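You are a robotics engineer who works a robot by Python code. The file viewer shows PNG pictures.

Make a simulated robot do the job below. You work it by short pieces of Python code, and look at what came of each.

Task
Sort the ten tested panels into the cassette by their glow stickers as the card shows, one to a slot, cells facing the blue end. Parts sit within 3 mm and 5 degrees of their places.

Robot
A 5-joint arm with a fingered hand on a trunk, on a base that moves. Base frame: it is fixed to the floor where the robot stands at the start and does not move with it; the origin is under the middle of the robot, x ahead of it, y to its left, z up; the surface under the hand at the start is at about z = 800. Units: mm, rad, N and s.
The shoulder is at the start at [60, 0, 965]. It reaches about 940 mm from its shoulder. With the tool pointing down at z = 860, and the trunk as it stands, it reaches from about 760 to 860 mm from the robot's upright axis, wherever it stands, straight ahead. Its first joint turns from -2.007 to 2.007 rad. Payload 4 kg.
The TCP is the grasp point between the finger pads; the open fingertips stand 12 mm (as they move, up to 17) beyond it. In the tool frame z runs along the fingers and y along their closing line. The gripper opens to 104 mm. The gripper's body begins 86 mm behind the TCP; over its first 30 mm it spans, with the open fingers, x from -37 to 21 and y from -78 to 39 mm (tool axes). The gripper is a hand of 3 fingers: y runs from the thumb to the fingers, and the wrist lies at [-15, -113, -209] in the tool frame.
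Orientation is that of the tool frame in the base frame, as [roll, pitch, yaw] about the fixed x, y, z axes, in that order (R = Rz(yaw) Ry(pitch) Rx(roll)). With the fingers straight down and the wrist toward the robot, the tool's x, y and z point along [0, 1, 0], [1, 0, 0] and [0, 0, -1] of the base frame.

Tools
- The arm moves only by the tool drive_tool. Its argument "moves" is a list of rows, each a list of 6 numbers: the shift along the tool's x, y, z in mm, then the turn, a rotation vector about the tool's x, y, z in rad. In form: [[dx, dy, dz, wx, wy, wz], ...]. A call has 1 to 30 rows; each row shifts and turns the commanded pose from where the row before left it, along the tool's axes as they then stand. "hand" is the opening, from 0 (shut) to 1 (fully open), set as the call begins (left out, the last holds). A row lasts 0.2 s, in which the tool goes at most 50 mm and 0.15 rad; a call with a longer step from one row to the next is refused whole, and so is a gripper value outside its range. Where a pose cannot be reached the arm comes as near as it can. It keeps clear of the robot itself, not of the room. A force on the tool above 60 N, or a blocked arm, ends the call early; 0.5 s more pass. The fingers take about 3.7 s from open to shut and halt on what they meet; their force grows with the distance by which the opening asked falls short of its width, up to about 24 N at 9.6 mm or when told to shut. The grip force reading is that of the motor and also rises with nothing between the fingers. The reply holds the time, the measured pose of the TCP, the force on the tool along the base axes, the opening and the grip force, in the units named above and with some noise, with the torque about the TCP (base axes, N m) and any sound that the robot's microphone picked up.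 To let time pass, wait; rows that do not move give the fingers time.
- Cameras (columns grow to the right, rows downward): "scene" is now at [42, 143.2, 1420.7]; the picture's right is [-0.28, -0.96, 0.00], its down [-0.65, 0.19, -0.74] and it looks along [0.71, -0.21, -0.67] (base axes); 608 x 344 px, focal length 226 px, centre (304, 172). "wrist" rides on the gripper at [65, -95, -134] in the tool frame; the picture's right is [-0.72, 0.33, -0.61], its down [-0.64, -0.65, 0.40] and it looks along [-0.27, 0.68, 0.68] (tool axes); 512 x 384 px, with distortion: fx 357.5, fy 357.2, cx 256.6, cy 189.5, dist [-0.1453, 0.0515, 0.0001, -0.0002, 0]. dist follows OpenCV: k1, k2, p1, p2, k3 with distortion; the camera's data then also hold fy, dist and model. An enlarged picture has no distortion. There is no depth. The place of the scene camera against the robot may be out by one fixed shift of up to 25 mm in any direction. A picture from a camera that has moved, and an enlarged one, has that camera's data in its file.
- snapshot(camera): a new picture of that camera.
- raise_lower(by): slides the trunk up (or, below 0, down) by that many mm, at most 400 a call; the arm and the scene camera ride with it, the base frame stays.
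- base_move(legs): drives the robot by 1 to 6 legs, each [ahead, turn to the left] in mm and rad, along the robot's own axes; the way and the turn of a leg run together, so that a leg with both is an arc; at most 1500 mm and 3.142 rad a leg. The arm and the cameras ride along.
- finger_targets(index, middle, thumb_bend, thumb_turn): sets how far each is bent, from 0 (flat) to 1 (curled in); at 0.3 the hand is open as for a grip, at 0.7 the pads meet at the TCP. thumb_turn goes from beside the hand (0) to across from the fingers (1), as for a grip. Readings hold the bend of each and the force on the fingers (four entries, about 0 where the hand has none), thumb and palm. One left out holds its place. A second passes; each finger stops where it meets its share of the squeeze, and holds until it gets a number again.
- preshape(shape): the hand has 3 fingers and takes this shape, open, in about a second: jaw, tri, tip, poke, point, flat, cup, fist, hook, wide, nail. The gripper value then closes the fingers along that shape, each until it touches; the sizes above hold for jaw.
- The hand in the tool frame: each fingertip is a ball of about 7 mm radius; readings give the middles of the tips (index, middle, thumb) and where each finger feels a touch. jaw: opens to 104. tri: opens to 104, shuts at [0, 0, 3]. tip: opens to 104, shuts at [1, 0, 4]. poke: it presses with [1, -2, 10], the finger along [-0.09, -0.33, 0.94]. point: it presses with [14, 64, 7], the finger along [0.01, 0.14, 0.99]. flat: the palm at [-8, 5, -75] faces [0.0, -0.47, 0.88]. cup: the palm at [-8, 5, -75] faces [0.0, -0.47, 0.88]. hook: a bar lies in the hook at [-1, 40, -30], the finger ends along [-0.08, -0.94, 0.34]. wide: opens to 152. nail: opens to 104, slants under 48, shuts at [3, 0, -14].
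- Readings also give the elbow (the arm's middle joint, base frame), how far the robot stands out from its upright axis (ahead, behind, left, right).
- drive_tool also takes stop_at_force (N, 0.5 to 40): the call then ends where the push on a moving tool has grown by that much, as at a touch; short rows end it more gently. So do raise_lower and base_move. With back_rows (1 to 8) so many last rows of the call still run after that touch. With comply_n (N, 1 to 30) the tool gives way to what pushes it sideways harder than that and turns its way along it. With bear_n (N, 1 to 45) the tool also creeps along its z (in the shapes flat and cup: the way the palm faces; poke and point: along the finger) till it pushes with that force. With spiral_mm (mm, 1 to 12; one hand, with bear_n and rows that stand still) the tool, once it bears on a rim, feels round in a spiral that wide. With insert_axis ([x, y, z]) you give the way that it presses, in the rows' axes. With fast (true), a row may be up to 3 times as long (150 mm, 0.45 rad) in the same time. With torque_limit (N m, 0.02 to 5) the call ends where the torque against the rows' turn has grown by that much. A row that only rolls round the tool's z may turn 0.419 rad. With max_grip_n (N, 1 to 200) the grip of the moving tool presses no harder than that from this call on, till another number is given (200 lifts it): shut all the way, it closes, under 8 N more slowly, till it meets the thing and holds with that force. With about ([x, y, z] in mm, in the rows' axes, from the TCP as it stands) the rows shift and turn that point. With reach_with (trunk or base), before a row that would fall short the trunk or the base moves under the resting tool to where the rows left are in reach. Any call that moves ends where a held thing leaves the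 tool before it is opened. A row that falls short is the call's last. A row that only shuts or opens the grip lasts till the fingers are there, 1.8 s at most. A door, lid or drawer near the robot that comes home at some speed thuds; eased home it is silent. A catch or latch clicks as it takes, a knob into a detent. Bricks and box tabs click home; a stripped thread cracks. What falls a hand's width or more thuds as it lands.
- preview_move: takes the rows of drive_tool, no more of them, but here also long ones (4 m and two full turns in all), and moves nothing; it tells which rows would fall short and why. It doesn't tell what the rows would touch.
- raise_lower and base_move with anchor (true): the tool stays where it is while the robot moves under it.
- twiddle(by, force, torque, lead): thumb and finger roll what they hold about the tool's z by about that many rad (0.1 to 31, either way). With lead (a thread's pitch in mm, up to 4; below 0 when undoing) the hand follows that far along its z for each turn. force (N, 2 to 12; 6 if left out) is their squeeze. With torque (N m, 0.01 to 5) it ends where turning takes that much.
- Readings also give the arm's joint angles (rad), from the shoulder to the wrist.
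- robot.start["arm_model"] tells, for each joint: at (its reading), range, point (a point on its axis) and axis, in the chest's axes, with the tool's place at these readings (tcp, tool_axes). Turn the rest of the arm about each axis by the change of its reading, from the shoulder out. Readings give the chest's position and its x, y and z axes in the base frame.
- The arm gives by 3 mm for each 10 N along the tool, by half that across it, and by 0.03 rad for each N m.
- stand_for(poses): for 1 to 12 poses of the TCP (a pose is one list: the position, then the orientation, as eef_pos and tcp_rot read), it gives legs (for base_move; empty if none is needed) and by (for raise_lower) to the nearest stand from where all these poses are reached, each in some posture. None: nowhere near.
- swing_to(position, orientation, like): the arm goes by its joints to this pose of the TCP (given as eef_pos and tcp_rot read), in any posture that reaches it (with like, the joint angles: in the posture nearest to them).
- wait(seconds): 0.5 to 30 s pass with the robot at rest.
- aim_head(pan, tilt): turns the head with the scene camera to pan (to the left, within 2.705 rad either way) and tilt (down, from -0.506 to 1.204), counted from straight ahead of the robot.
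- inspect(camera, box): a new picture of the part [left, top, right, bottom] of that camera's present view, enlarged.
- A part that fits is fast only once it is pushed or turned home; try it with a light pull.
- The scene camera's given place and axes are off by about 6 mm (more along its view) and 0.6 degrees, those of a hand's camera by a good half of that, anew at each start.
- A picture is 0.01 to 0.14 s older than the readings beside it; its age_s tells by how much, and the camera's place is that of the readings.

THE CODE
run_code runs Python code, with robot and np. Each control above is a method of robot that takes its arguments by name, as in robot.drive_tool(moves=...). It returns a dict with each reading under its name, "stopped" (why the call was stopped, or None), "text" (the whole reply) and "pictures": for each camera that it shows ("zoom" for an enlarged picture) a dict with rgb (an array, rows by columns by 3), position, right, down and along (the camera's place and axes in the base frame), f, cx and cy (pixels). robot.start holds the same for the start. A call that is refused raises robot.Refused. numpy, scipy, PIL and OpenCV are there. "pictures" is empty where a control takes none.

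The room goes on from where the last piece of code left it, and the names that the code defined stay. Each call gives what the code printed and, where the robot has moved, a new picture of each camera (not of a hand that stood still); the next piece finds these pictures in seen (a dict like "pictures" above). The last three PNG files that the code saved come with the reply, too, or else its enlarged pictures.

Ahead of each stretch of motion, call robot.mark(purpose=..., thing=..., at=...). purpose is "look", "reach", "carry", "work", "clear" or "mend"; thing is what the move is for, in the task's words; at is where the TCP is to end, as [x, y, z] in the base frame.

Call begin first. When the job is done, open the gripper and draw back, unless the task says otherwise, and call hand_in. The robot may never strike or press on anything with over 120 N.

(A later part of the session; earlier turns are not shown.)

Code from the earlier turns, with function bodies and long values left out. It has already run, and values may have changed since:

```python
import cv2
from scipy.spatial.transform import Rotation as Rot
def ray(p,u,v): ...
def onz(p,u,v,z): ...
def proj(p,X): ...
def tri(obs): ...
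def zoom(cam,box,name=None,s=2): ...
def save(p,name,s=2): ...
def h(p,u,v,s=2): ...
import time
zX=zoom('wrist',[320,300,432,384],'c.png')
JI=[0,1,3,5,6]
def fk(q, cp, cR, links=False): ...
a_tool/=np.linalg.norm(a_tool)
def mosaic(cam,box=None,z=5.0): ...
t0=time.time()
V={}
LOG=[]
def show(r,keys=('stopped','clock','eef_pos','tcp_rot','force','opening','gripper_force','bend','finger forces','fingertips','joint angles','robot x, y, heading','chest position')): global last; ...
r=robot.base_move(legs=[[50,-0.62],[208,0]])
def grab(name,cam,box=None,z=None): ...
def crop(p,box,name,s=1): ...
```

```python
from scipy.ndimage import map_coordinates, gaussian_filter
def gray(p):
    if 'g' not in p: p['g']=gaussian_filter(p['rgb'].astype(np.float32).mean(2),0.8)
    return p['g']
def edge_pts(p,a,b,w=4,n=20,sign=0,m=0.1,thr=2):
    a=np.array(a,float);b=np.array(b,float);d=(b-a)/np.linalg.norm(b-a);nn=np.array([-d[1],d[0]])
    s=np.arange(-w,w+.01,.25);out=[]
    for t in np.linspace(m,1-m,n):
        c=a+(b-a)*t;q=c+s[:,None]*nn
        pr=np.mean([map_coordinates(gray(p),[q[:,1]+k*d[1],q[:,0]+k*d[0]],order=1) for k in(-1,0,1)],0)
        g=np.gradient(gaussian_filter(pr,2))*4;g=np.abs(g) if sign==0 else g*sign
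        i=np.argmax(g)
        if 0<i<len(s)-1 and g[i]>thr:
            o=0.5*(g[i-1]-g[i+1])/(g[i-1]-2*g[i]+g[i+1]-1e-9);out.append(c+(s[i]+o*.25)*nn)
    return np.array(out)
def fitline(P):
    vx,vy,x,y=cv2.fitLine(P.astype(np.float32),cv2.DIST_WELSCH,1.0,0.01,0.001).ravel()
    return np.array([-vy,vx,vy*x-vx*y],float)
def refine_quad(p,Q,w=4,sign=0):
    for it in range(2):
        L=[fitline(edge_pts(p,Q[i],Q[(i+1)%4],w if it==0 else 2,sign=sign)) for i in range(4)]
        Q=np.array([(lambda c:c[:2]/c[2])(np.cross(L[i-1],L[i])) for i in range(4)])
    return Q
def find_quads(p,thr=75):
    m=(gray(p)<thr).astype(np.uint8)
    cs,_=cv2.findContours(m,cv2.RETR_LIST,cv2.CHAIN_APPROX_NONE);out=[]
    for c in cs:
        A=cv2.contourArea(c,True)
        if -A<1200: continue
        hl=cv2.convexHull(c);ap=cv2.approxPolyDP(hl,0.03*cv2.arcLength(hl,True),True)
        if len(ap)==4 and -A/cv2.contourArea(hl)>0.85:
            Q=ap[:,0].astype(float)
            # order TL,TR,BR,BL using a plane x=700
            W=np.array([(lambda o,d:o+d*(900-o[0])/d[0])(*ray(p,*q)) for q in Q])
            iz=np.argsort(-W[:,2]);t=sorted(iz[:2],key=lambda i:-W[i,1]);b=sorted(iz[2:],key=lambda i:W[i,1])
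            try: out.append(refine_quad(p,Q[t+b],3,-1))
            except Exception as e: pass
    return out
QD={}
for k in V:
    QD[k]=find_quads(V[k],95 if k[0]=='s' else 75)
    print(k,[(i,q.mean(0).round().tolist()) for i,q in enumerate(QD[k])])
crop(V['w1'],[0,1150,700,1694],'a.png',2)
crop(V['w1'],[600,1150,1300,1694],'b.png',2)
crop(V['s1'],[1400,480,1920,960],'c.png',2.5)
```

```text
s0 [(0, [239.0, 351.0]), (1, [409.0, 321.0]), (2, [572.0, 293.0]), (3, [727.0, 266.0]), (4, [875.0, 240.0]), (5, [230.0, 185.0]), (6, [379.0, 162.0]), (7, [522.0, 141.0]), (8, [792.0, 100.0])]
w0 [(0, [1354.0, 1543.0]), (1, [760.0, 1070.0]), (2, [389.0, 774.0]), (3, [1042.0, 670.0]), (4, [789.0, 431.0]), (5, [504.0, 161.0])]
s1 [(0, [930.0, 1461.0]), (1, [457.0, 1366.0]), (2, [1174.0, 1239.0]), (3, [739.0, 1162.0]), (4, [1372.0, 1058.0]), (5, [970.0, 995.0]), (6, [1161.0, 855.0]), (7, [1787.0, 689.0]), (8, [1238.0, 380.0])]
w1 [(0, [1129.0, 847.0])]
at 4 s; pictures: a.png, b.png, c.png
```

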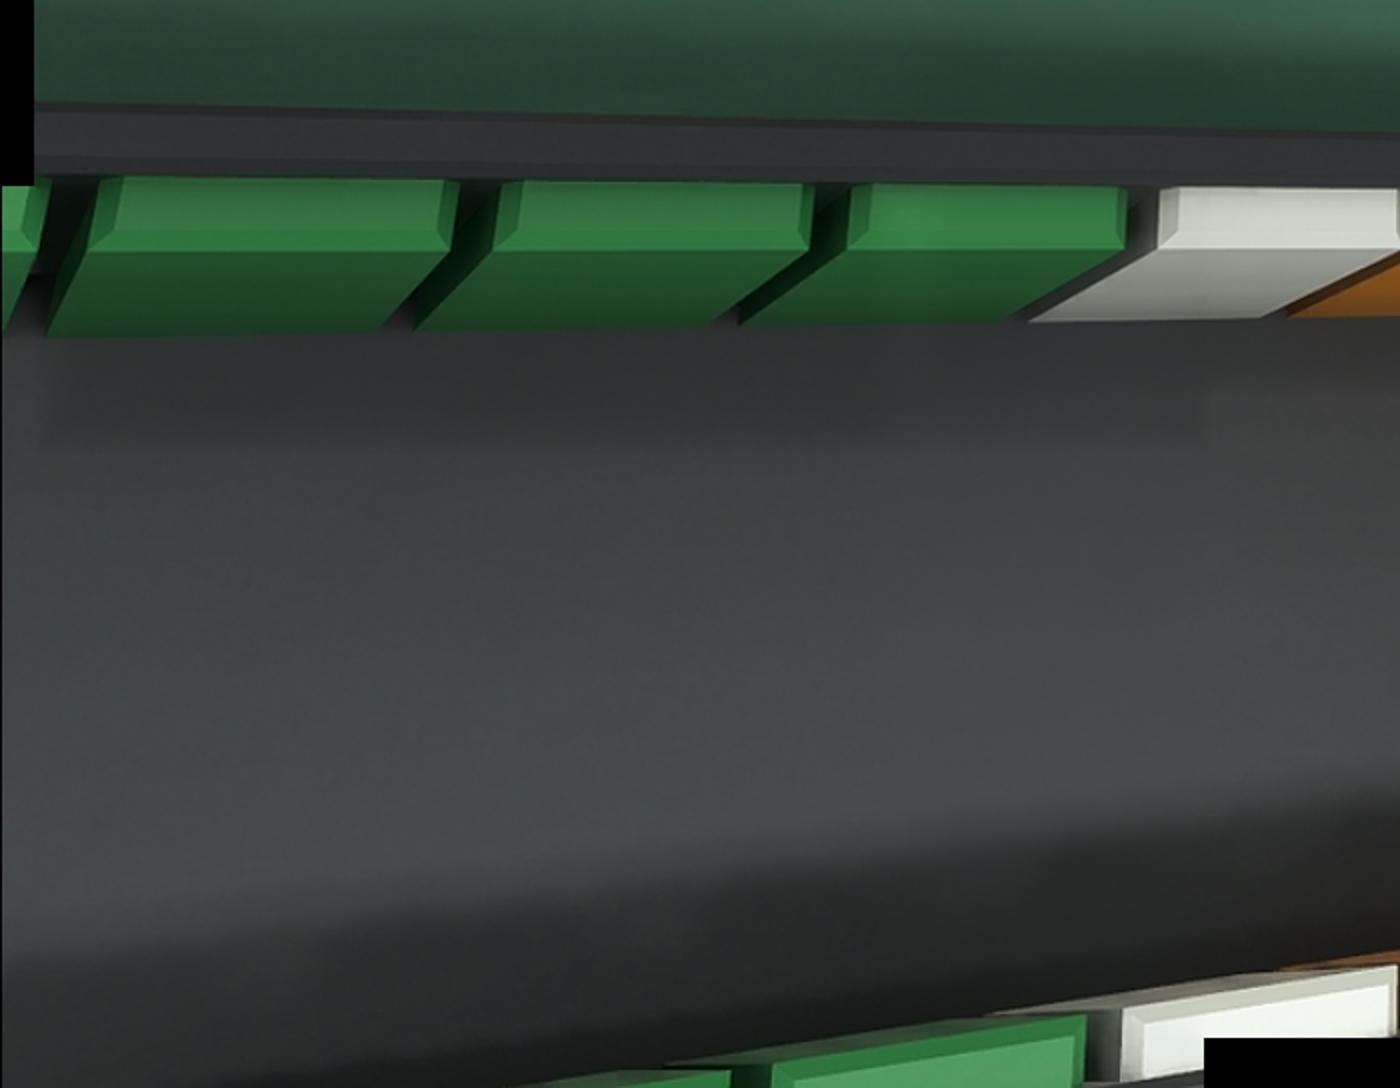

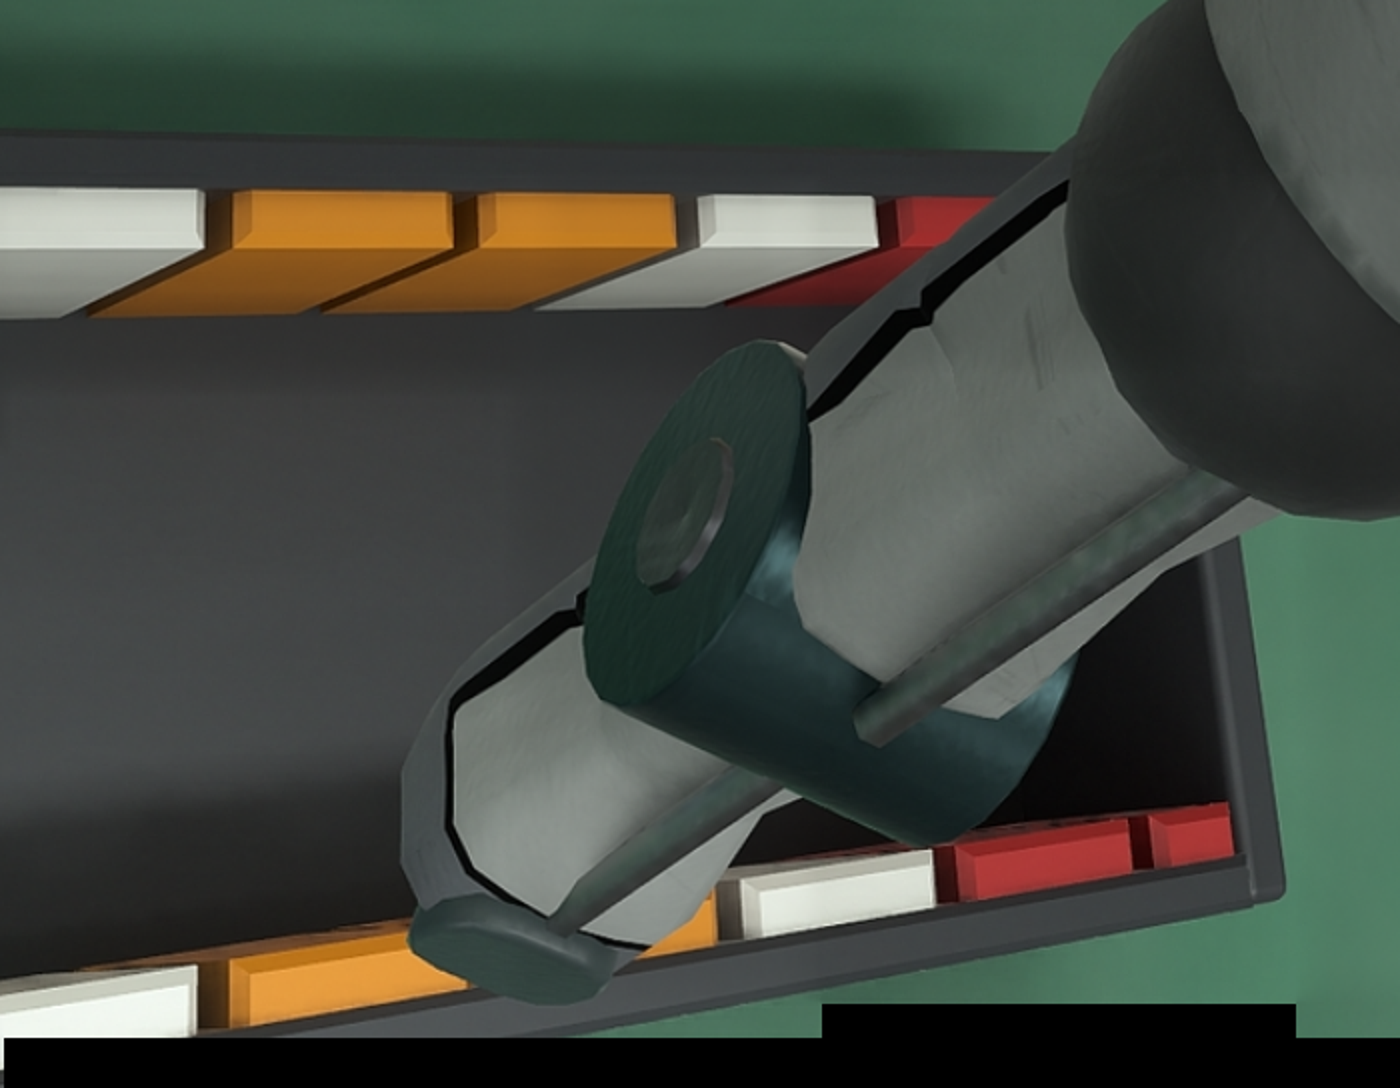

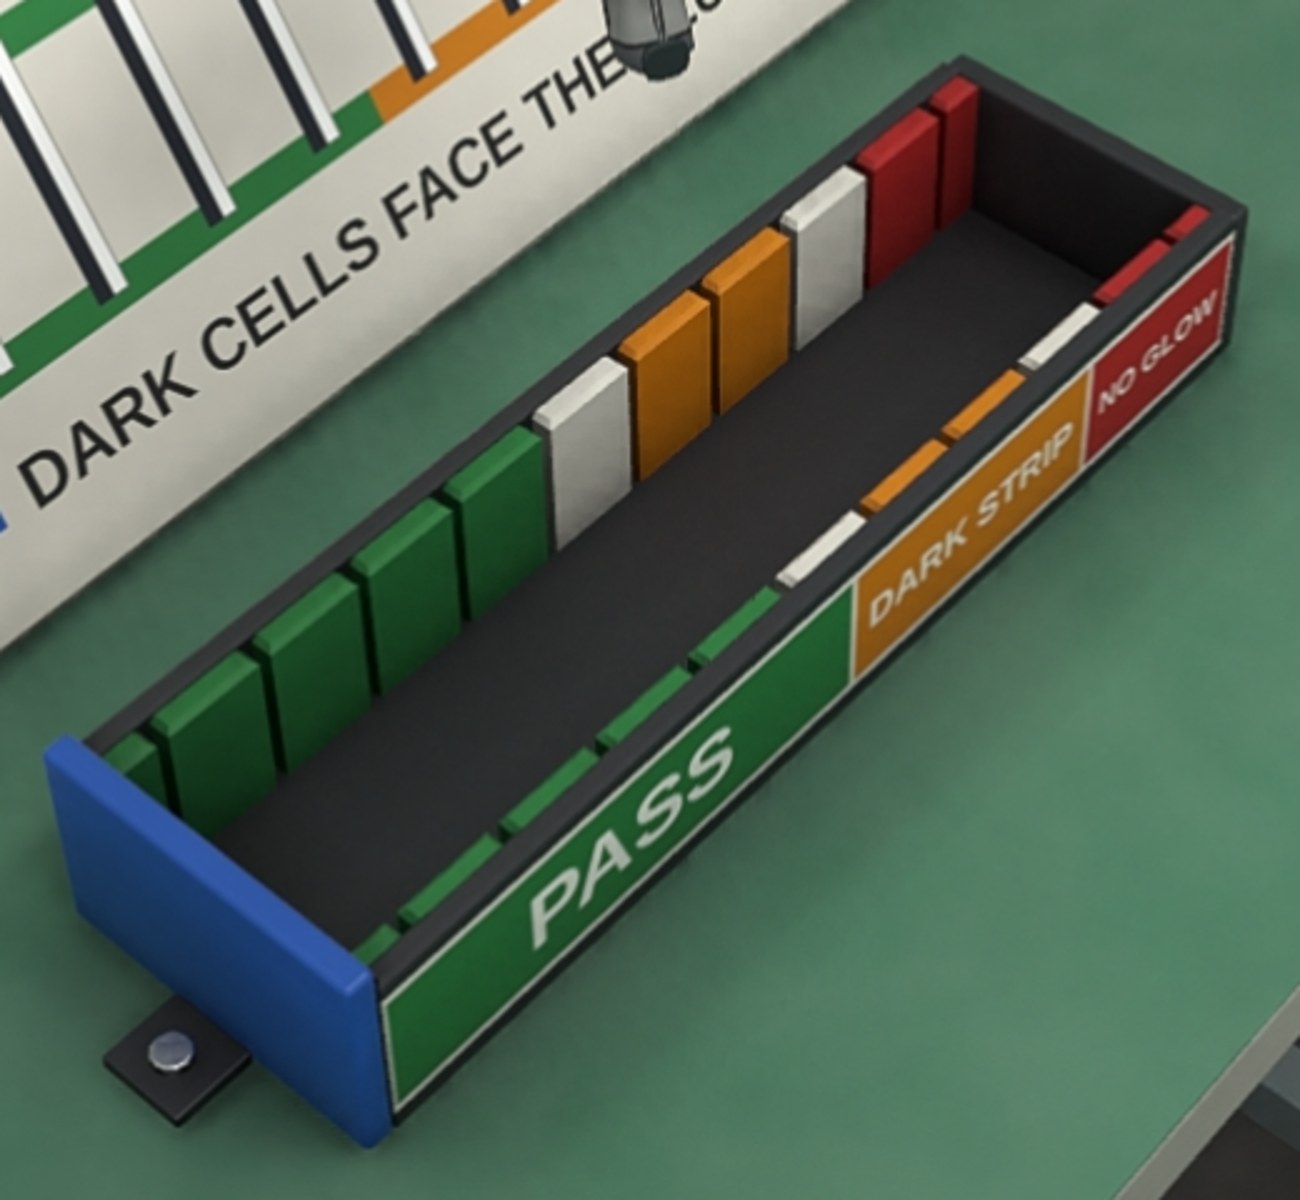

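```python
from scipy.optimize import least_squares
def rz(a): return Rot.from_rotvec([0,0,a]).as_matrix()
PAR={}  # name -> [value, prior, sigma]
def addp(n,v,s=None):
    if n not in PAR: v=np.atleast_1d(np.array(v,float));PAR[n]=[v.copy(),v.copy(),s]
def G(): return {k:v[0] for k,v in PAR.items()}
addp('scene_r',[0,0,0],0.008);addp('scene_t',[0,0,0],12);addp('wrist_r',[0,0,0],0.005);addp('wrist_t',[0,0,0],3)
addp('scene_f',0,0.003);addp('wrist_f',0,0.003)
addp('cas',[675,-305,-0.025]);addp('pitch',30);addp('gw',3.5);addp('hin',34);addp('zrib',845);addp('zfl',804)
addp('stw',52);addp('sth',22);addp('stz',872);addp('lean',0.12)
for rk,x in (('F',622),('B',775)):
    addp('rack'+rk,[x,-0.025])
    for i in range(1,6): addp(f'y{rk}{i}',215-95*(i-1))
def cam(p,g=None,name=None):
    g=g or G();c=p['cam'];R=np.c_[p['right'],p['down'],p['along']];U,_,Vt=np.linalg.svd(R);R=U@Vt
    pos=p['position']+R@g[c+'_t'];R=R@Rot.from_rotvec(g[c+'_r']).as_matrix()
    if name and 'vr'+name in g:
        R=Rot.from_rotvec(g['vr'+name]).as_matrix()@R;pos=pos+g['vt'+name]
    q=dict(p);q.update(position=pos,right=R[:,0],down=R[:,1],along=R[:,2],f=p['f']*(1+g[c+'_f'][0]));return q
def C(n): return cam(V[n],None,n)
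def caspt(g,k,side,lr,top):  # groove k(1..10), side +1 far / -1 near, lr +1 blue side / -1
    l=np.array([side*g['hin'][0],-(k-1)*g['pitch'][0]+lr*g['gw'][0]/2,0]);c=g['cas']
    return rz(c[2])@l+[c[0],c[1],g['zrib'][0] if top else g['zfl'][0]]
def panel_frame(g,n):
    rk=g['rack'+n[0]];R=rz(rk[1])@Rot.from_rotvec([0,g['lean'][0],0]).as_matrix()
    return rz(rk[1])@[0,g['y'+n][0],0]+[rk[0],0,g['stz'][0]],R   # sticker centre; axes: cell normal, left, up
def stpt(g,n):
    o,R=panel_frame(g,n);w,hh=g['stw'][0]/2,g['sth'][0]/2
    return np.array([[0,w,hh],[0,-w,hh],[0,-w,-hh],[0,w,-hh]])@R.T+o
OBS=[]
def ob(view,fn,uv,sig=1.0):
    addp('vr'+view,[0,0,0],0.0012);addp('vt'+view,[0,0,0],0.4)
    OBS.append((view,fn,np.atleast_2d(np.array(uv,float)),sig))
for view,names in {'s0':'F1 F2 F3 F4 F5 B1 B2 B3 B5','w0':'F5 F3 F2 B3 B2 B1','s1':'F3 B2 F4 B3 F5 B4 B5'}.items():
    for n,q in zip(names.split(),QD[view]): ob(view,lambda g,n=n:stpt(g,n),q,0.6)
def un(uv,o,s): return (np.array(uv,float)+.5)/s-.5+o
def oc(view,k,side,top,a,b,o,s,sig=1.0):
    for lr,uv in ((1,a),(-1,b)):
        if uv is not None: ob(view,lambda g,lr=lr:caspt(g,k,side,lr,top),un(uv,o,s),sig)
for k,a,b,c,d in [(2,(38,251),(88,251),None,(47,337)),(3,(451,250),(493,250),(379,330),(413,330)),(4,(809,249),(847,249),(707,326),(738,326)),(5,(1125,249),(1158,249),(1000,321),(1028,321))]:
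    oc('w1',k,1,1,a,b,(0,1150),2);oc('w1',k,1,0,c,d,(0,1150),2,1.5)
oc('w1',4,-1,1,(730,1070),(772,1064),(0,1150),2);oc('w1',5,-1,1,(1086,1014),(1122,1008),(0,1150),2)
for k,a,b,c,d in [(6,(205,248),(233,248),(60,317),(86,317)),(7,(453,248),(479,248),(300,313),(322,313)),(8,(676,247),(699,247),(512,310),(534,310)),(9,(878,247),(898,247),(705,306),(724,306))]:
    oc('w1',k,1,1,a,b,(600,1150),2);oc('w1',k,1,0,c,d,(600,1150),2,1.5)
for k,a,b in [(6,(197,965),(229,960)),(8,None,(740,880)),(9,(933,849),(955,845)),(10,(1130,818),(1149,815))]: oc('w1',k,-1,1,a,b,(600,1150),2)
def viaz(z,view,uv):
    o,d=ray(*h(z,*uv));return proj(V[view],o+300*d)[0]
for k,a,b in [(1,(540,380),(552,388)),(2,(648,475),(657,483)),(3,(752,567),(762,575)),(4,(853,656),(862,663)),(5,(951,742),(959,749))]: oc('w0',k,1,1,viaz(zX,'w0',a),viaz(zX,'w0',b),(0,0),1)
for k,b in [(3,(562,588)),(4,(658,671)),(5,(752,753))]: oc('w0',k,1,0,None,viaz(zX,'w0',b),(0,0),1,1.5)
for k,b in [(5,(557,550)),(6,(641,481)),(7,(720,414)),(8,(797,350)),(9,(872,290)),(10,(943,230)),(4,(471,620)),(3,(382,696)),(2,(288,773))]: oc('s1',k,1,0,None,b,(1400,480),2.5)
def freept(name,obs,sig=1.5):
    X,e=tri([(V[v],*uv) for v,uv in obs]);addp(name,X)
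    for v,uv in obs: ob(v,lambda g:g[name],uv,sig)
for i,(a,b) in enumerate([((490,487),(463,138)),((517,541),(433,214)),((696,436),(694,316)),((461,505),(413,116)),((488,558),(386,195)),((801,68),(1084,161)),((642,248),(835,125)),((616,261),(804,105)),((486,481),(467,129)),((457,498),(418,105))]):
    freept(f'card{i}',[('s1',un(a,(1000,0),1.3)),('w1',un(b,(0,0),0.6))])
def BA(verbose=True):
    ks=list(PAR);ix=np.cumsum([0]+[len(PAR[k][0]) for k in ks])
    def res(x,det=False):
        g={k:x[ix[i]:ix[i+1]] for i,k in enumerate(ks)}
        cs={v:cam(V[v],g,v) for v in set(o[0] for o in OBS)}
        rr=[((proj(cs[v],fn(g))-uv)/s).ravel() for v,fn,uv,s in OBS]
        if det: return rr
        return np.concatenate(rr+[(g[k]-PAR[k][1])/PAR[k][2] for k in ks if PAR[k][2] is not None])
    s=least_squares(res,np.concatenate([PAR[k][0] for k in ks]),x_scale='jac',loss='soft_l1',f_scale=2,max_nfev=40)
    sd=np.sqrt(np.diag(np.linalg.pinv(s.jac.T@s.jac)))
    for i,k in enumerate(ks):
        PAR[k][0]=s.x[ix[i]:ix[i+1]]
        if verbose and not k.startswith(('card','_')): print(k,np.round(PAR[k][0],4).tolist(),'+-',np.round(sd[ix[i]:ix[i+1]],4).tolist())
    rr=res(s.x,True)
    print({v:round(float(np.sqrt(np.mean(np.concatenate([r for r,o in zip(rr,OBS) if o[0]==v])**2))),2) for v in sorted(set(o[0] for o in OBS))})
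t0=time.time();BA();print(time.time()-t0)
```

```text
scene_r [-0.0007, 0.0025, -0.0028] +- [0.0016, 0.0026, 0.0024]
scene_t [2.3742, 4.3228, -7.8613] +- [2.4789, 2.7589, 2.9949]
wrist_r [-0.0023, 0.0022, -0.0008] +- [0.0023, 0.0019, 0.0023]
wrist_t [-0.4054, 0.2077, -0.268] +- [2.5972, 2.9166, 2.6992]
scene_f [-0.0005] +- [0.0016]
wrist_f [-0.0024] +- [0.0018]
cas [678.221, -312.0881, -0.0274] +- [3.1374, 2.4344, 0.0033]
pitch [29.8814] +- [0.1532]
gw [3.2408] +- [0.0722]
hin [34.4938] +- [0.1808]
zrib [845.7572] +- [3.371]
zfl [804.012] +- [3.4791]
stw [52.4864] +- [0.2521]
sth [23.8712] +- [0.149]
stz [867.6989] +- [3.289]
lean [0.2633] +- [0.0052]
rackF [621.6804, -0.0271] +- [3.0993, 0.0031]
yF1 [219.8882] +- [3.6463]
yF2 [122.1595] +- [3.2981]
yF3 [24.429] +- [2.9831]
yF4 [-73.3647] +- [2.712]
yF5 [-171.108] +- [2.497]
rackB [781.4826, -0.0269] +- [3.734, 0.0032]
yB1 [215.8292] +- [3.9057]
yB2 [118.0046] +- [3.5777]
yB3 [20.198] +- [3.2932]
yB4 [-77.5858] +- [3.0555]
yB5 [-175.315] +- [2.8727]
vrs0 [0.0018, 0.0, 0.0011] +- [0.0013, 0.001, 0.0011]
vts0 [0.1149, 1.5509, -0.0853] +- [0.3966, 1.1007, 0.3832]
vrw0 [-0.0012, 0.0004, -0.0003] +- [0.0011, 0.0011, 0.001]
vtw0 [-0.1314, -1.9151, -0.0948] +- [0.3968, 1.2464, 0.3704]
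vrs1 [-0.0014, 0.0009, -0.0011] +- [0.0012, 0.0011, 0.0011]
vts1 [-0.6528, -0.6721, 0.0874] +- [0.5579, 0.5779, 0.3832]
vrw1 [0.0006, -0.0009, 0.0002] +- [0.0011, 0.0011, 0.001]
vtw1 [0.688, 0.7364, 0.0927] +- [0.5729, 0.6097, 0.3703]
{'s0': 0.43, 's1': 0.37, 'w0': 0.41, 'w1': 0.34}
6.988070726394653
at 4 s; pictures: none, as the robot has not moved
```

```python
addp('base0',[0,0,0],np.array([4,4,0.005]))
def cam(p,g=None,name=None):
    g=g or G();c=p['cam'];R=np.c_[p['right'],p['down'],p['along']];U,_,Vt=np.linalg.svd(R);R=U@Vt
    pos=p['position']+R@g[c+'_t'];R=R@Rot.from_rotvec(g[c+'_r']).as_matrix()
    if name and 'vr'+name in g:
        R=Rot.from_rotvec(g['vr'+name]).as_matrix()@R;pos=pos+g['vt'+name]
    if name in('s0','w0'):
        b=g['base0'];R=rz(b[2])@R;pos=rz(b[2])@pos+[b[0],b[1],0]
    q=dict(p);q.update(position=pos,right=R[:,0],down=R[:,1],along=R[:,2],f=p['f']*(1+g[c+'_f'][0]));return q
BA(False);g=G();print({k:g[k] for k in('base0','cas','pitch','zrib','zfl','stz','stw','sth','lean','rackF','rackB','scene_t','wrist_t','wrist_r')})
def rectify(p,o,eu,ev,ur,vr,s=10,grid=5):
    us=np.arange(ur[0],ur[1],1/s);vs=np.arange(vr[0],vr[1],1/s);U,W=np.meshgrid(us,vs)
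    uv=proj(p,(o+U[...,None]*eu+W[...,None]*ev).reshape(-1,3)).reshape(U.shape+(2,)).astype(np.float32)
    im=cv2.remap(p['rgb'],uv[...,0],uv[...,1],cv2.INTER_CUBIC)
    if grid:
        for u in np.arange(np.ceil(ur[0]/grid)*grid,ur[1],grid):
            for v in np.arange(np.ceil(vr[0]/grid)*grid,vr[1],grid):
                cv2.circle(im,(int(round((u-ur[0])*s)),int(round((v-vr[0])*s))),3 if (u==0 and v==0) else 1,(255,0,0) if (u%10==0 and v%10==0) else (255,255,0),-1)
    return im
def prect(view,n,s=6):
    o,R=panel_frame(G(),n);return rectify(C(view),o,-R[:,1],-R[:,2],(-55,55),(-25,75),s)
save(np.vstack([np.hstack([prect('w0','F2'),prect('w0','B1')]),np.hstack([prect('s1','F5'),prect('s0','F5')])]),'a.png',1)
crop(V['w0'],[150,30,450,330],'b.png',3.5)
crop(V['s1'],[1300,930,1560,1190],'c.png',4)
```

```text
{'s0': 0.37, 's1': 0.38, 'w0': 0.44, 'w1': 0.34}
{'base0': array([ 0.668, -1.042, -0.004]), 'cas': array([ 678.044, -313.054,   -0.027]), 'pitch': array([29.723]), 'zrib': array([847.381]), 'zfl': array([805.83]), 'stz': array([869.272]), 'stw': array([52.173]), 'sth': array([23.727]), 'lean': array([0.264]), 'rackF': array([622.327,  -0.028]), 'rackB': array([781.107,  -0.028]), 'scene_t': array([ 1.767,  3.301, -4.612]), 'wrist_t': array([0.224, 0.137, 0.217]), 'wrist_r': array([-0.002,  0.001, -0.002])}
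at 4 s; pictures: a.png, b.png, c.png
```

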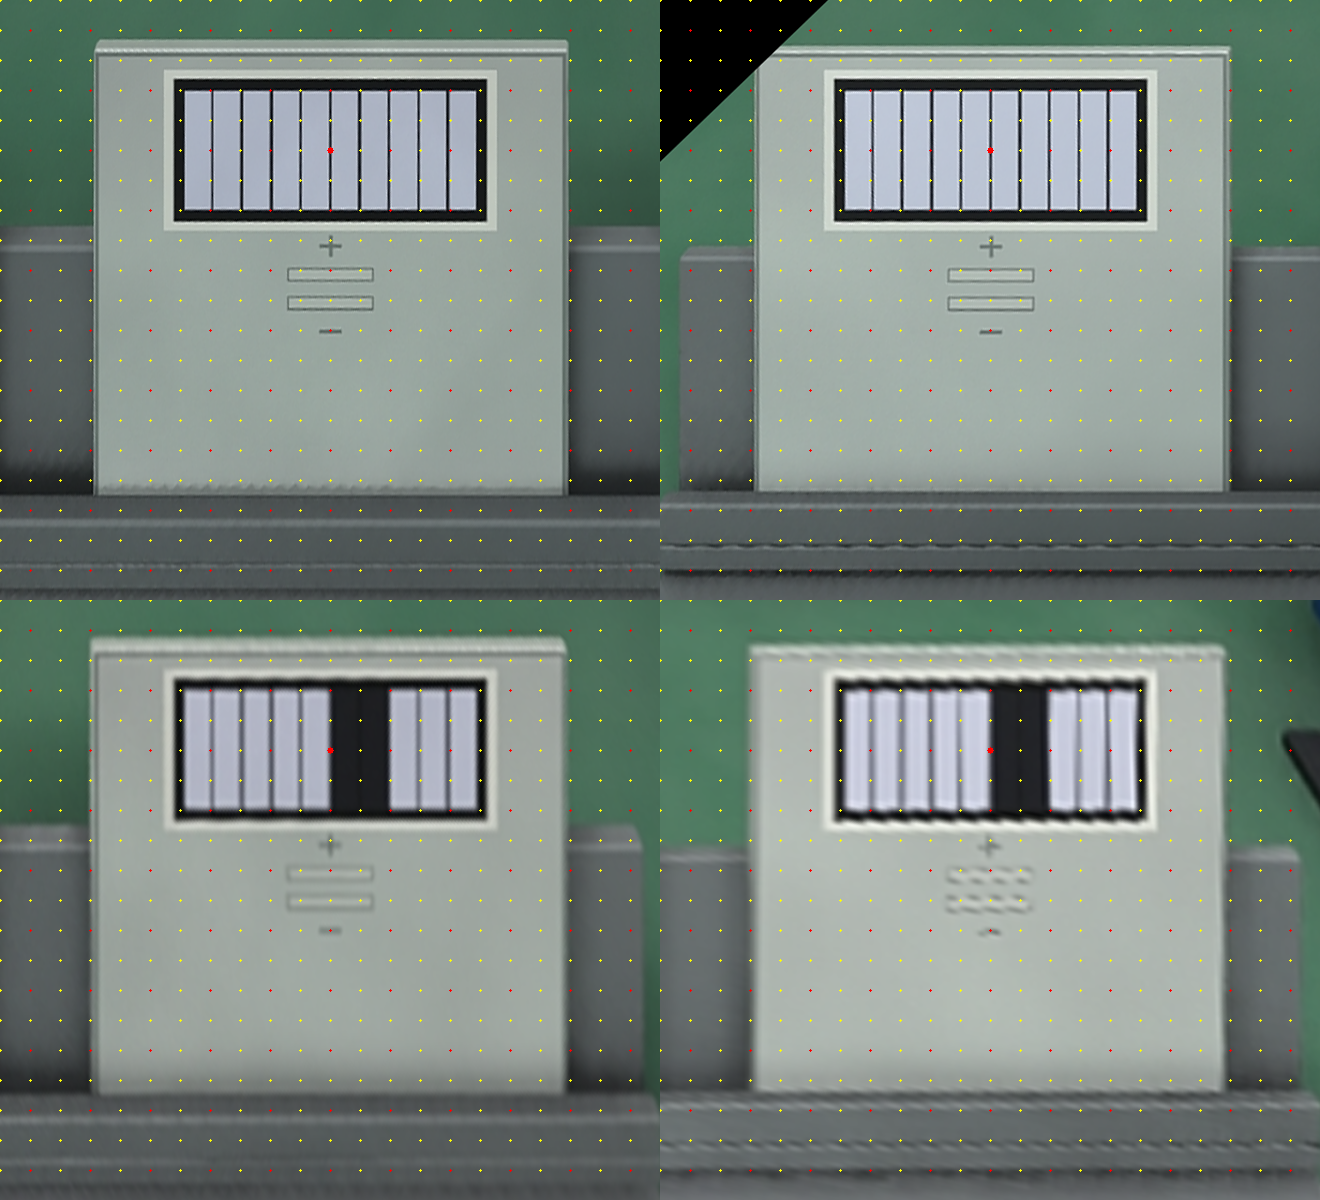

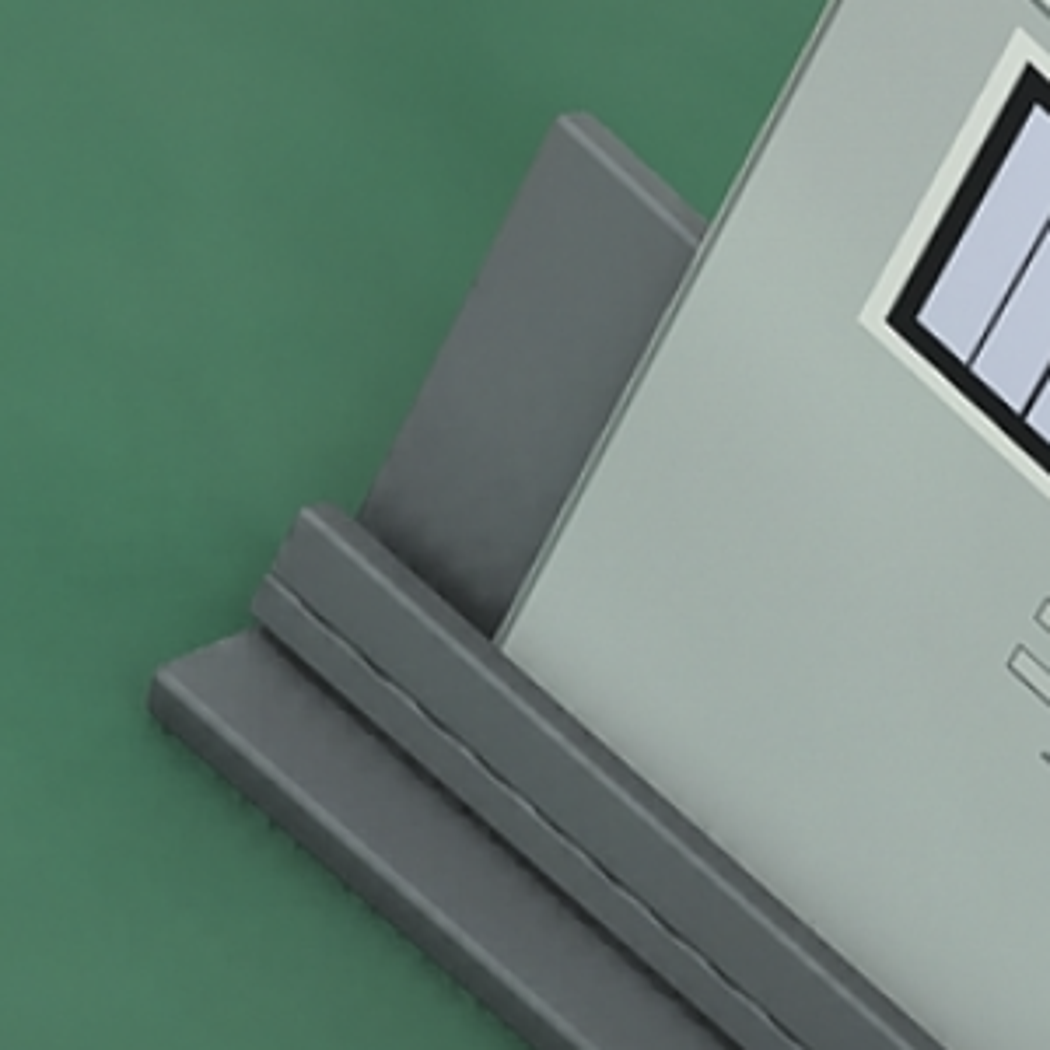

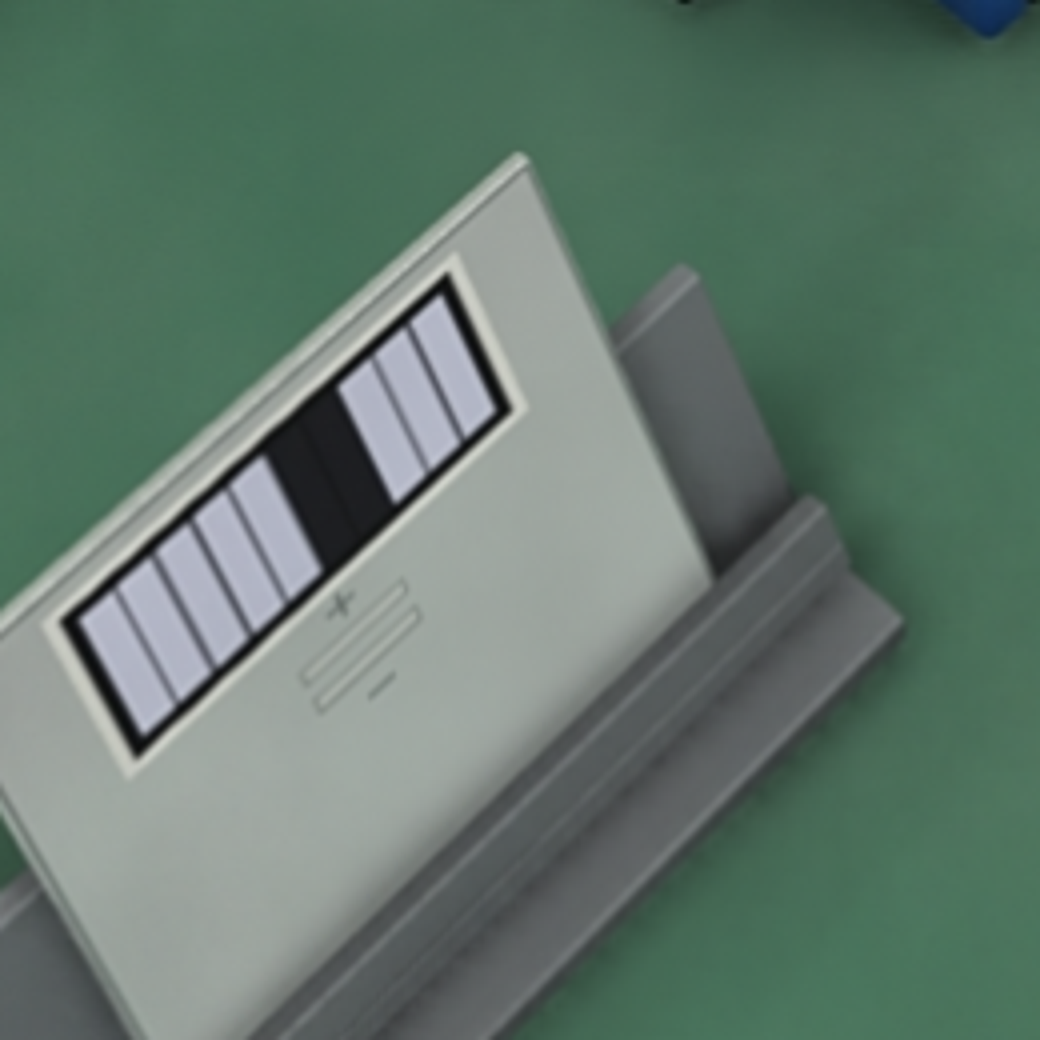

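```python
robot.mark(purpose='reach',thing='no-glow panel (front rack, middle)',at=[620,10,940])
r=robot.preshape(shape='hook');show(r)
grab('h0','wrist',[120,100,440,384],2.5);save(V['h0'],'a.png',1.2)
zoom('scene',[250,105,350,162],'b.png')
```

```text
stopped: None; clock: 5.2; eef_pos: [694.9, -438.8, 1019.9]; tcp_rot: [-3.141, -0.005, 0.968]; force: [0.0, -0.9, 1.0]; opening: 40.1; gripper_force: 0.0; bend: [0.57, 0.49, 0.77, 0.17]; finger forces: [0.0, 0.1, 0.1, 0.0, 0.0, 0.1]; fingertips: [[8.6, 33.8, -14.6], [-10.0, 40.3, -8.0], [49.1, 49.0, -42.0]]; joint angles: [-0.01, 0.014, 0.0, 1.874, 0.0, 0.607, 0.009]; robot x, y, heading: [224.0, -136.2, -0.605]; chest position: [221.0, -134.6, 964.8]
at 5 s; pictures: scene, wrist, a.png, b.png
```

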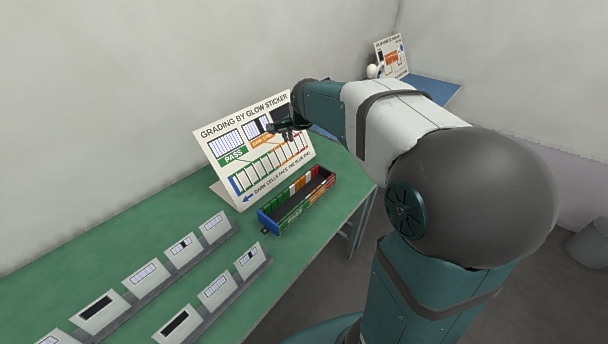

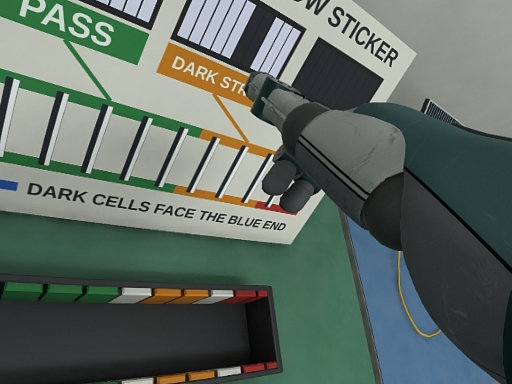

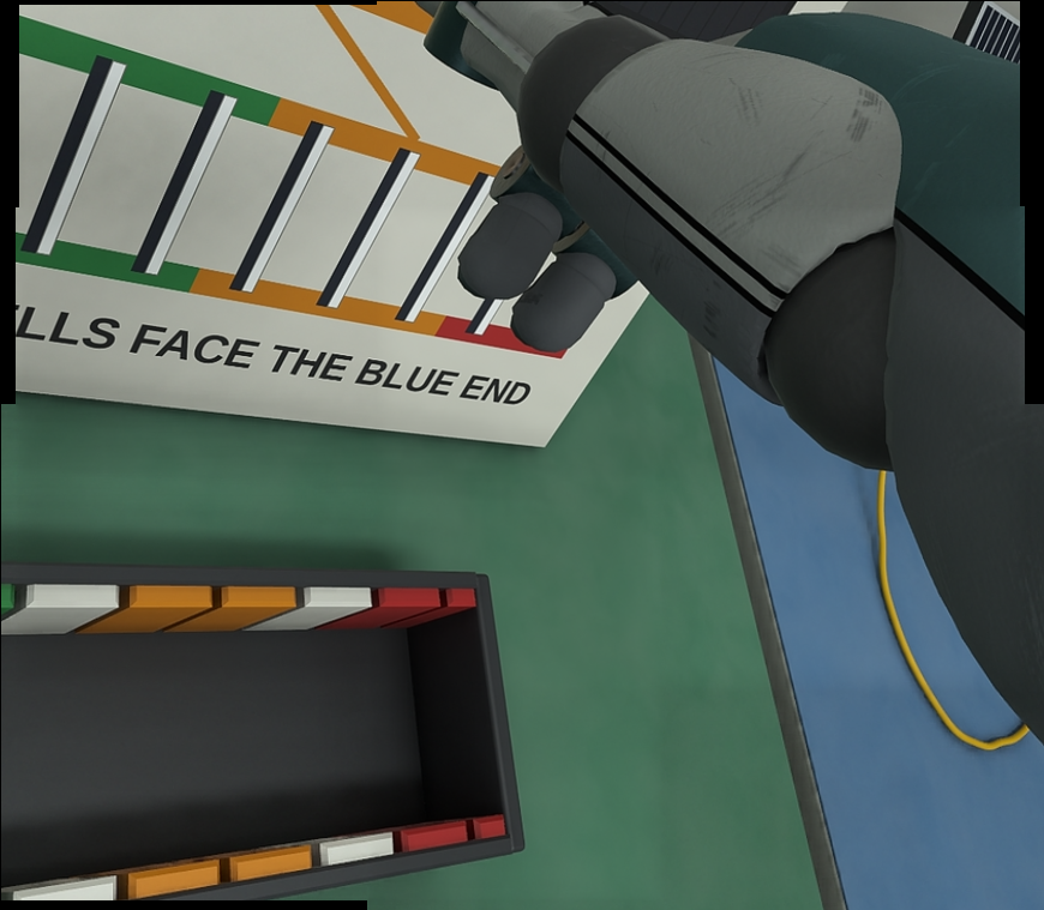

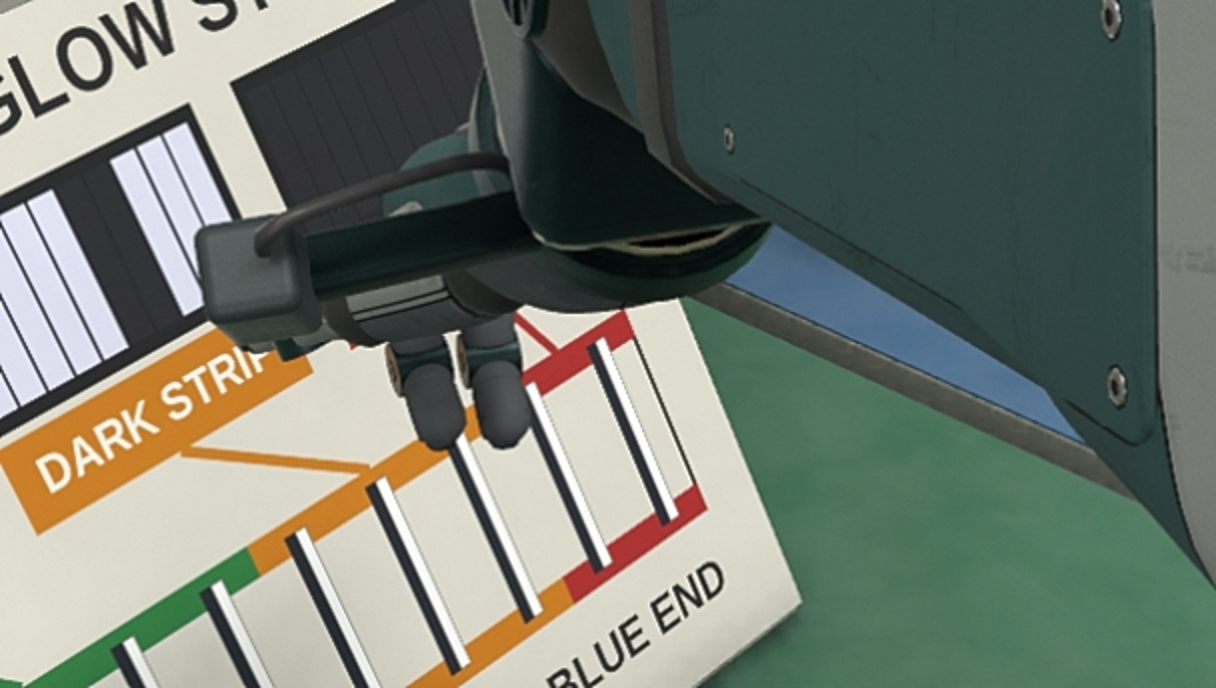

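```python
ea=a_tool.copy();ex=np.array([1.,0,0]);ex-=ea*(ex@ea);ex/=np.linalg.norm(ex);en=np.cross(ea,ex)
TG=np.c_[ex,en,ea]   # grip axes in the tool frame
def Rof(r): return Rot.from_euler('xyz',r['tcp_rot']).as_matrix()
def Pof(r): return np.array(r['eef_pos'],float)
def qof(r): return np.array(r['joint angles'])[JI]
def orth(R): U,_,Vt=np.linalg.svd(R);return U@Vt
def chest(r=None): r=r or last;return np.array(r['chest position']),orth(np.array(r['chest axes']).T)
def FK(q): P,R=fk(q,*chest());return P,orth(R)
def IK(P,R,pt=np.zeros(3),q0=None,W=None):
    W=np.eye(3) if W is None else W
    def f(q):
        p,r=FK(q);return np.r_[p+r@pt-P,30*W@Rot.from_matrix(r@R.T).as_rotvec()]
    s=least_squares(f,qof(last) if q0 is None else q0);p,r=FK(s.x)
    return s.x,p,r,np.degrees(Rot.from_matrix(r@R.T).as_rotvec())
def rows_of(poses,start=None):
    P,R=start or (Pof(last),Rof(last));rows=[]
    for p,r in poses:
        rows.append(np.r_[R.T@(p-P),Rot.from_matrix(R.T@r).as_rotvec()].tolist());P,R=p,r
    return rows
def resample(qs,mm=45,rad=0.135,ease=True):
    ps=[FK(q) for q in qs]
    d=[max(np.linalg.norm(b[0]-a[0])/mm,Rot.from_matrix(a[1].T@b[1]).magnitude()/rad) for a,b in zip(ps,ps[1:])]
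    s=np.r_[0,np.cumsum(d)];L=s[-1]
    if ease and L>1.5:
        n=max(0,int(np.ceil(L-1.45)));w=np.r_[0.5,np.ones(n),0.65,0.3]
    else: w=np.ones(int(np.ceil(L)))
    t=np.cumsum(w)/w.sum()*L;qs=np.array(qs)
    return [FK(np.array([np.interp(x,s,qs[:,j]) for j in range(5)])) for x in t]
def tipsG(r=None): return np.array((r or last)['fingertips'])@TG
p,r_=FK(qof(last));print(p-Pof(last),Rot.from_matrix(r_@Rof(last).T).as_rotvec())
g=G();o,Rp=panel_frame(g,'F3')
def Rgrip(Rp): return np.c_[Rp[:,1],Rp[:,0],-Rp[:,2]]@TG.T
gp=TG@[0,15,0]
q1,p1,r1,e=IK(o+Rp[:,2]*60,Rgrip(Rp),gp,q0=np.array([-1,0.3,1.8,1.5,0.4]),W=np.diag([0.05,1,1])@Rp.T);print(q1,p1,e)
q0=IK(Pof(last),Rof(last))[0]
poses=resample([q0+(q1-q0)*t for t in np.linspace(0,1,60)])
print(np.array([p for p,_ in poses]).round());rows=rows_of(poses)
print(robot.preview_move(moves=rows)['text'])
```

```text
[ 1.608 -0.321 -0.388] [-0.001 -0.001 -0.   ]
[-1.028  0.368  1.648  1.417  0.434] [624.097  21.638 931.105] [-6.937  0.186  1.874]
[[ 703. -419. 1014.]
 [ 716. -379. 1002.]
 [ 726. -338.  990.]
 [ 731. -296.  980.]
 [ 732. -253.  970.]
 [ 729. -211.  962.]
 [ 721. -168.  954.]
 [ 709. -127.  947.]
 [ 694.  -86.  941.]
 [ 674.  -47.  937.]
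 [ 650.  -11.  933.]
 [ 633.   12.  932.]
 [ 624.   22.  931.]]
every row is in reach
fingertips at the last pose, as now bent (base frame): [[657.0, 27.0, 912.0], [655.0, 8.0, 905.0], [687.0, 68.0, 912.0]]
at 5 s; pictures: scene, wrist
```

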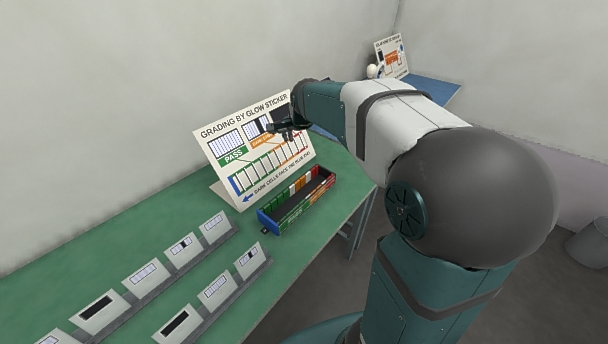

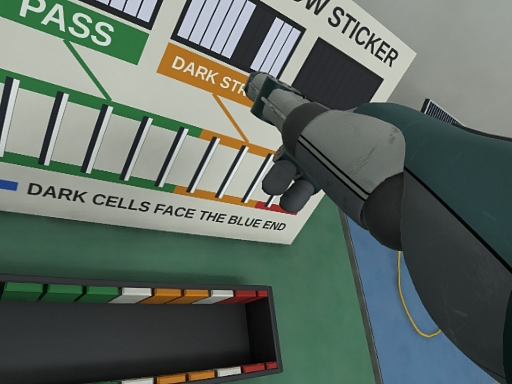

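```python
grab('w1b','wrist',[0,260,310,384],4)
q1,p1,r1,e=IK(o+Rp[:,2]*72,Rgrip(Rp),gp,q0=q1,W=np.diag([0.05,1,1])@Rp.T)
poses=resample([q0+(q1-q0)*t for t in np.linspace(0,1,60)])
robot.mark(purpose='reach',thing='no-glow panel (front rack, middle)',at=p1.round().tolist())
r=robot.drive_tool(moves=rows_of(poses),hand=0.7);show(r)
print(p1,Pof(r)-p1,Rot.from_matrix(Rof(r)@r1.T).as_rotvec());print(tipsG())
grab('h1','wrist',[120,100,440,384],2.5);save(V['h1'],'a.png',1.2)
```

```text
stopped: None; clock: 8.4; eef_pos: [627.0, 19.2, 943.0]; tcp_rot: [-2.23, 0.118, 1.576]; force: [0.4, 0.6, 0.1]; opening: 28.3; gripper_force: 0.1; bend: [0.75, 0.73, 0.34, 0.14]; finger forces: [0.0, 0.0, 0.0, 0.0, 0.1, 0.0]; fingertips: [[6.3, 18.1, -24.9], [-10.1, 20.7, -20.0], [48.4, 48.4, -40.7]]; joint angles: [-1.023, 0.365, 0.0, 1.618, 0.0, 1.449, 0.428]; robot x, y, heading: [224.0, -136.2, -0.605]; chest position: [221.0, -134.5, 964.8]
extra {"joints allow a turn about the tool's z of": [0.0, 0.0]}
[627.224  21.55  942.69 ] [-0.224 -2.35   0.31 ] [0.002 0.    0.001]
[[  6.3    29.44   -8.994]
 [-10.1    28.568  -3.516]
 [ 48.4    63.148  -3.377]]
at 8 s; pictures: scene, wrist, a.png
```

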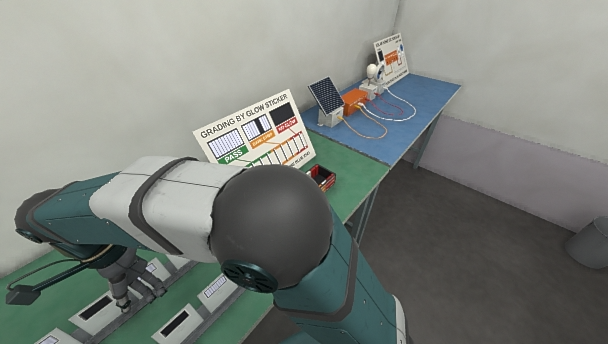

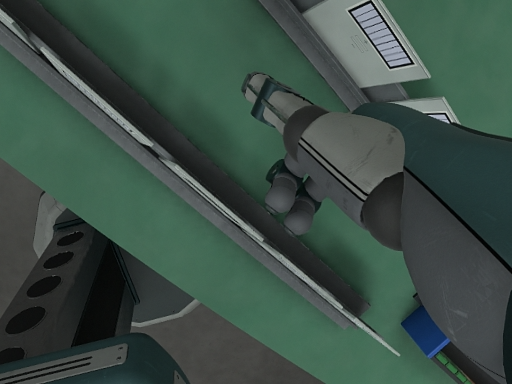

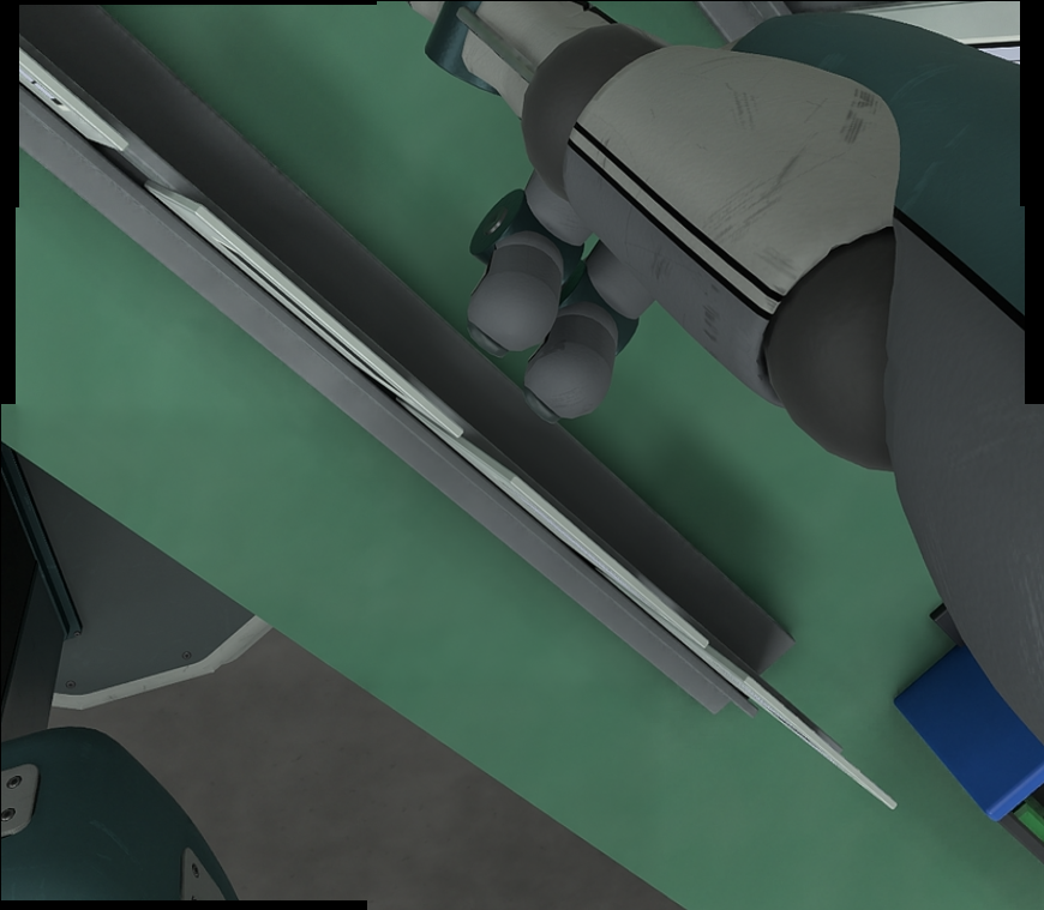

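```python
grab('w2','wrist');grab('s2','scene',[0,220,260,344])
r=robot.finger_targets(thumb_bend=0.72,thumb_turn=0.97);show(r);print(tipsG())
grab('h2','wrist',[120,100,440,384],2.5);save(V['h2'],'a.png',1.2)
zoom('scene',[70,260,190,330],'b.png')
```

```text
stopped: None; clock: 9.7; eef_pos: [627.5, 18.9, 942.8]; tcp_rot: [-2.23, 0.118, 1.574]; force: [0.1, 0.0, -0.1]; opening: 47.2; gripper_force: 0.1; bend: [0.75, 0.73, 0.86, 0.18]; finger forces: [0.0, 0.0, 0.1, 0.0, 0.0, 0.0]; fingertips: [[6.3, 18.1, -24.9], [-10.1, 20.7, -20.0], [68.7, 19.8, -31.9]]; joint angles: [-1.021, 0.365, 0.0, 1.618, 0.0, 1.447, 0.428]; robot x, y, heading: [224.0, -136.2, -0.605]; chest position: [221.1, -134.5, 964.8]
extra {'mean force': [0.08, 0.05, 0.11]}
[[  6.3    29.44   -8.994]
 [-10.1    28.568  -3.516]
 [ 68.701  35.01  -13.559]]
at 10 s; pictures: scene, wrist, a.png, b.png
```

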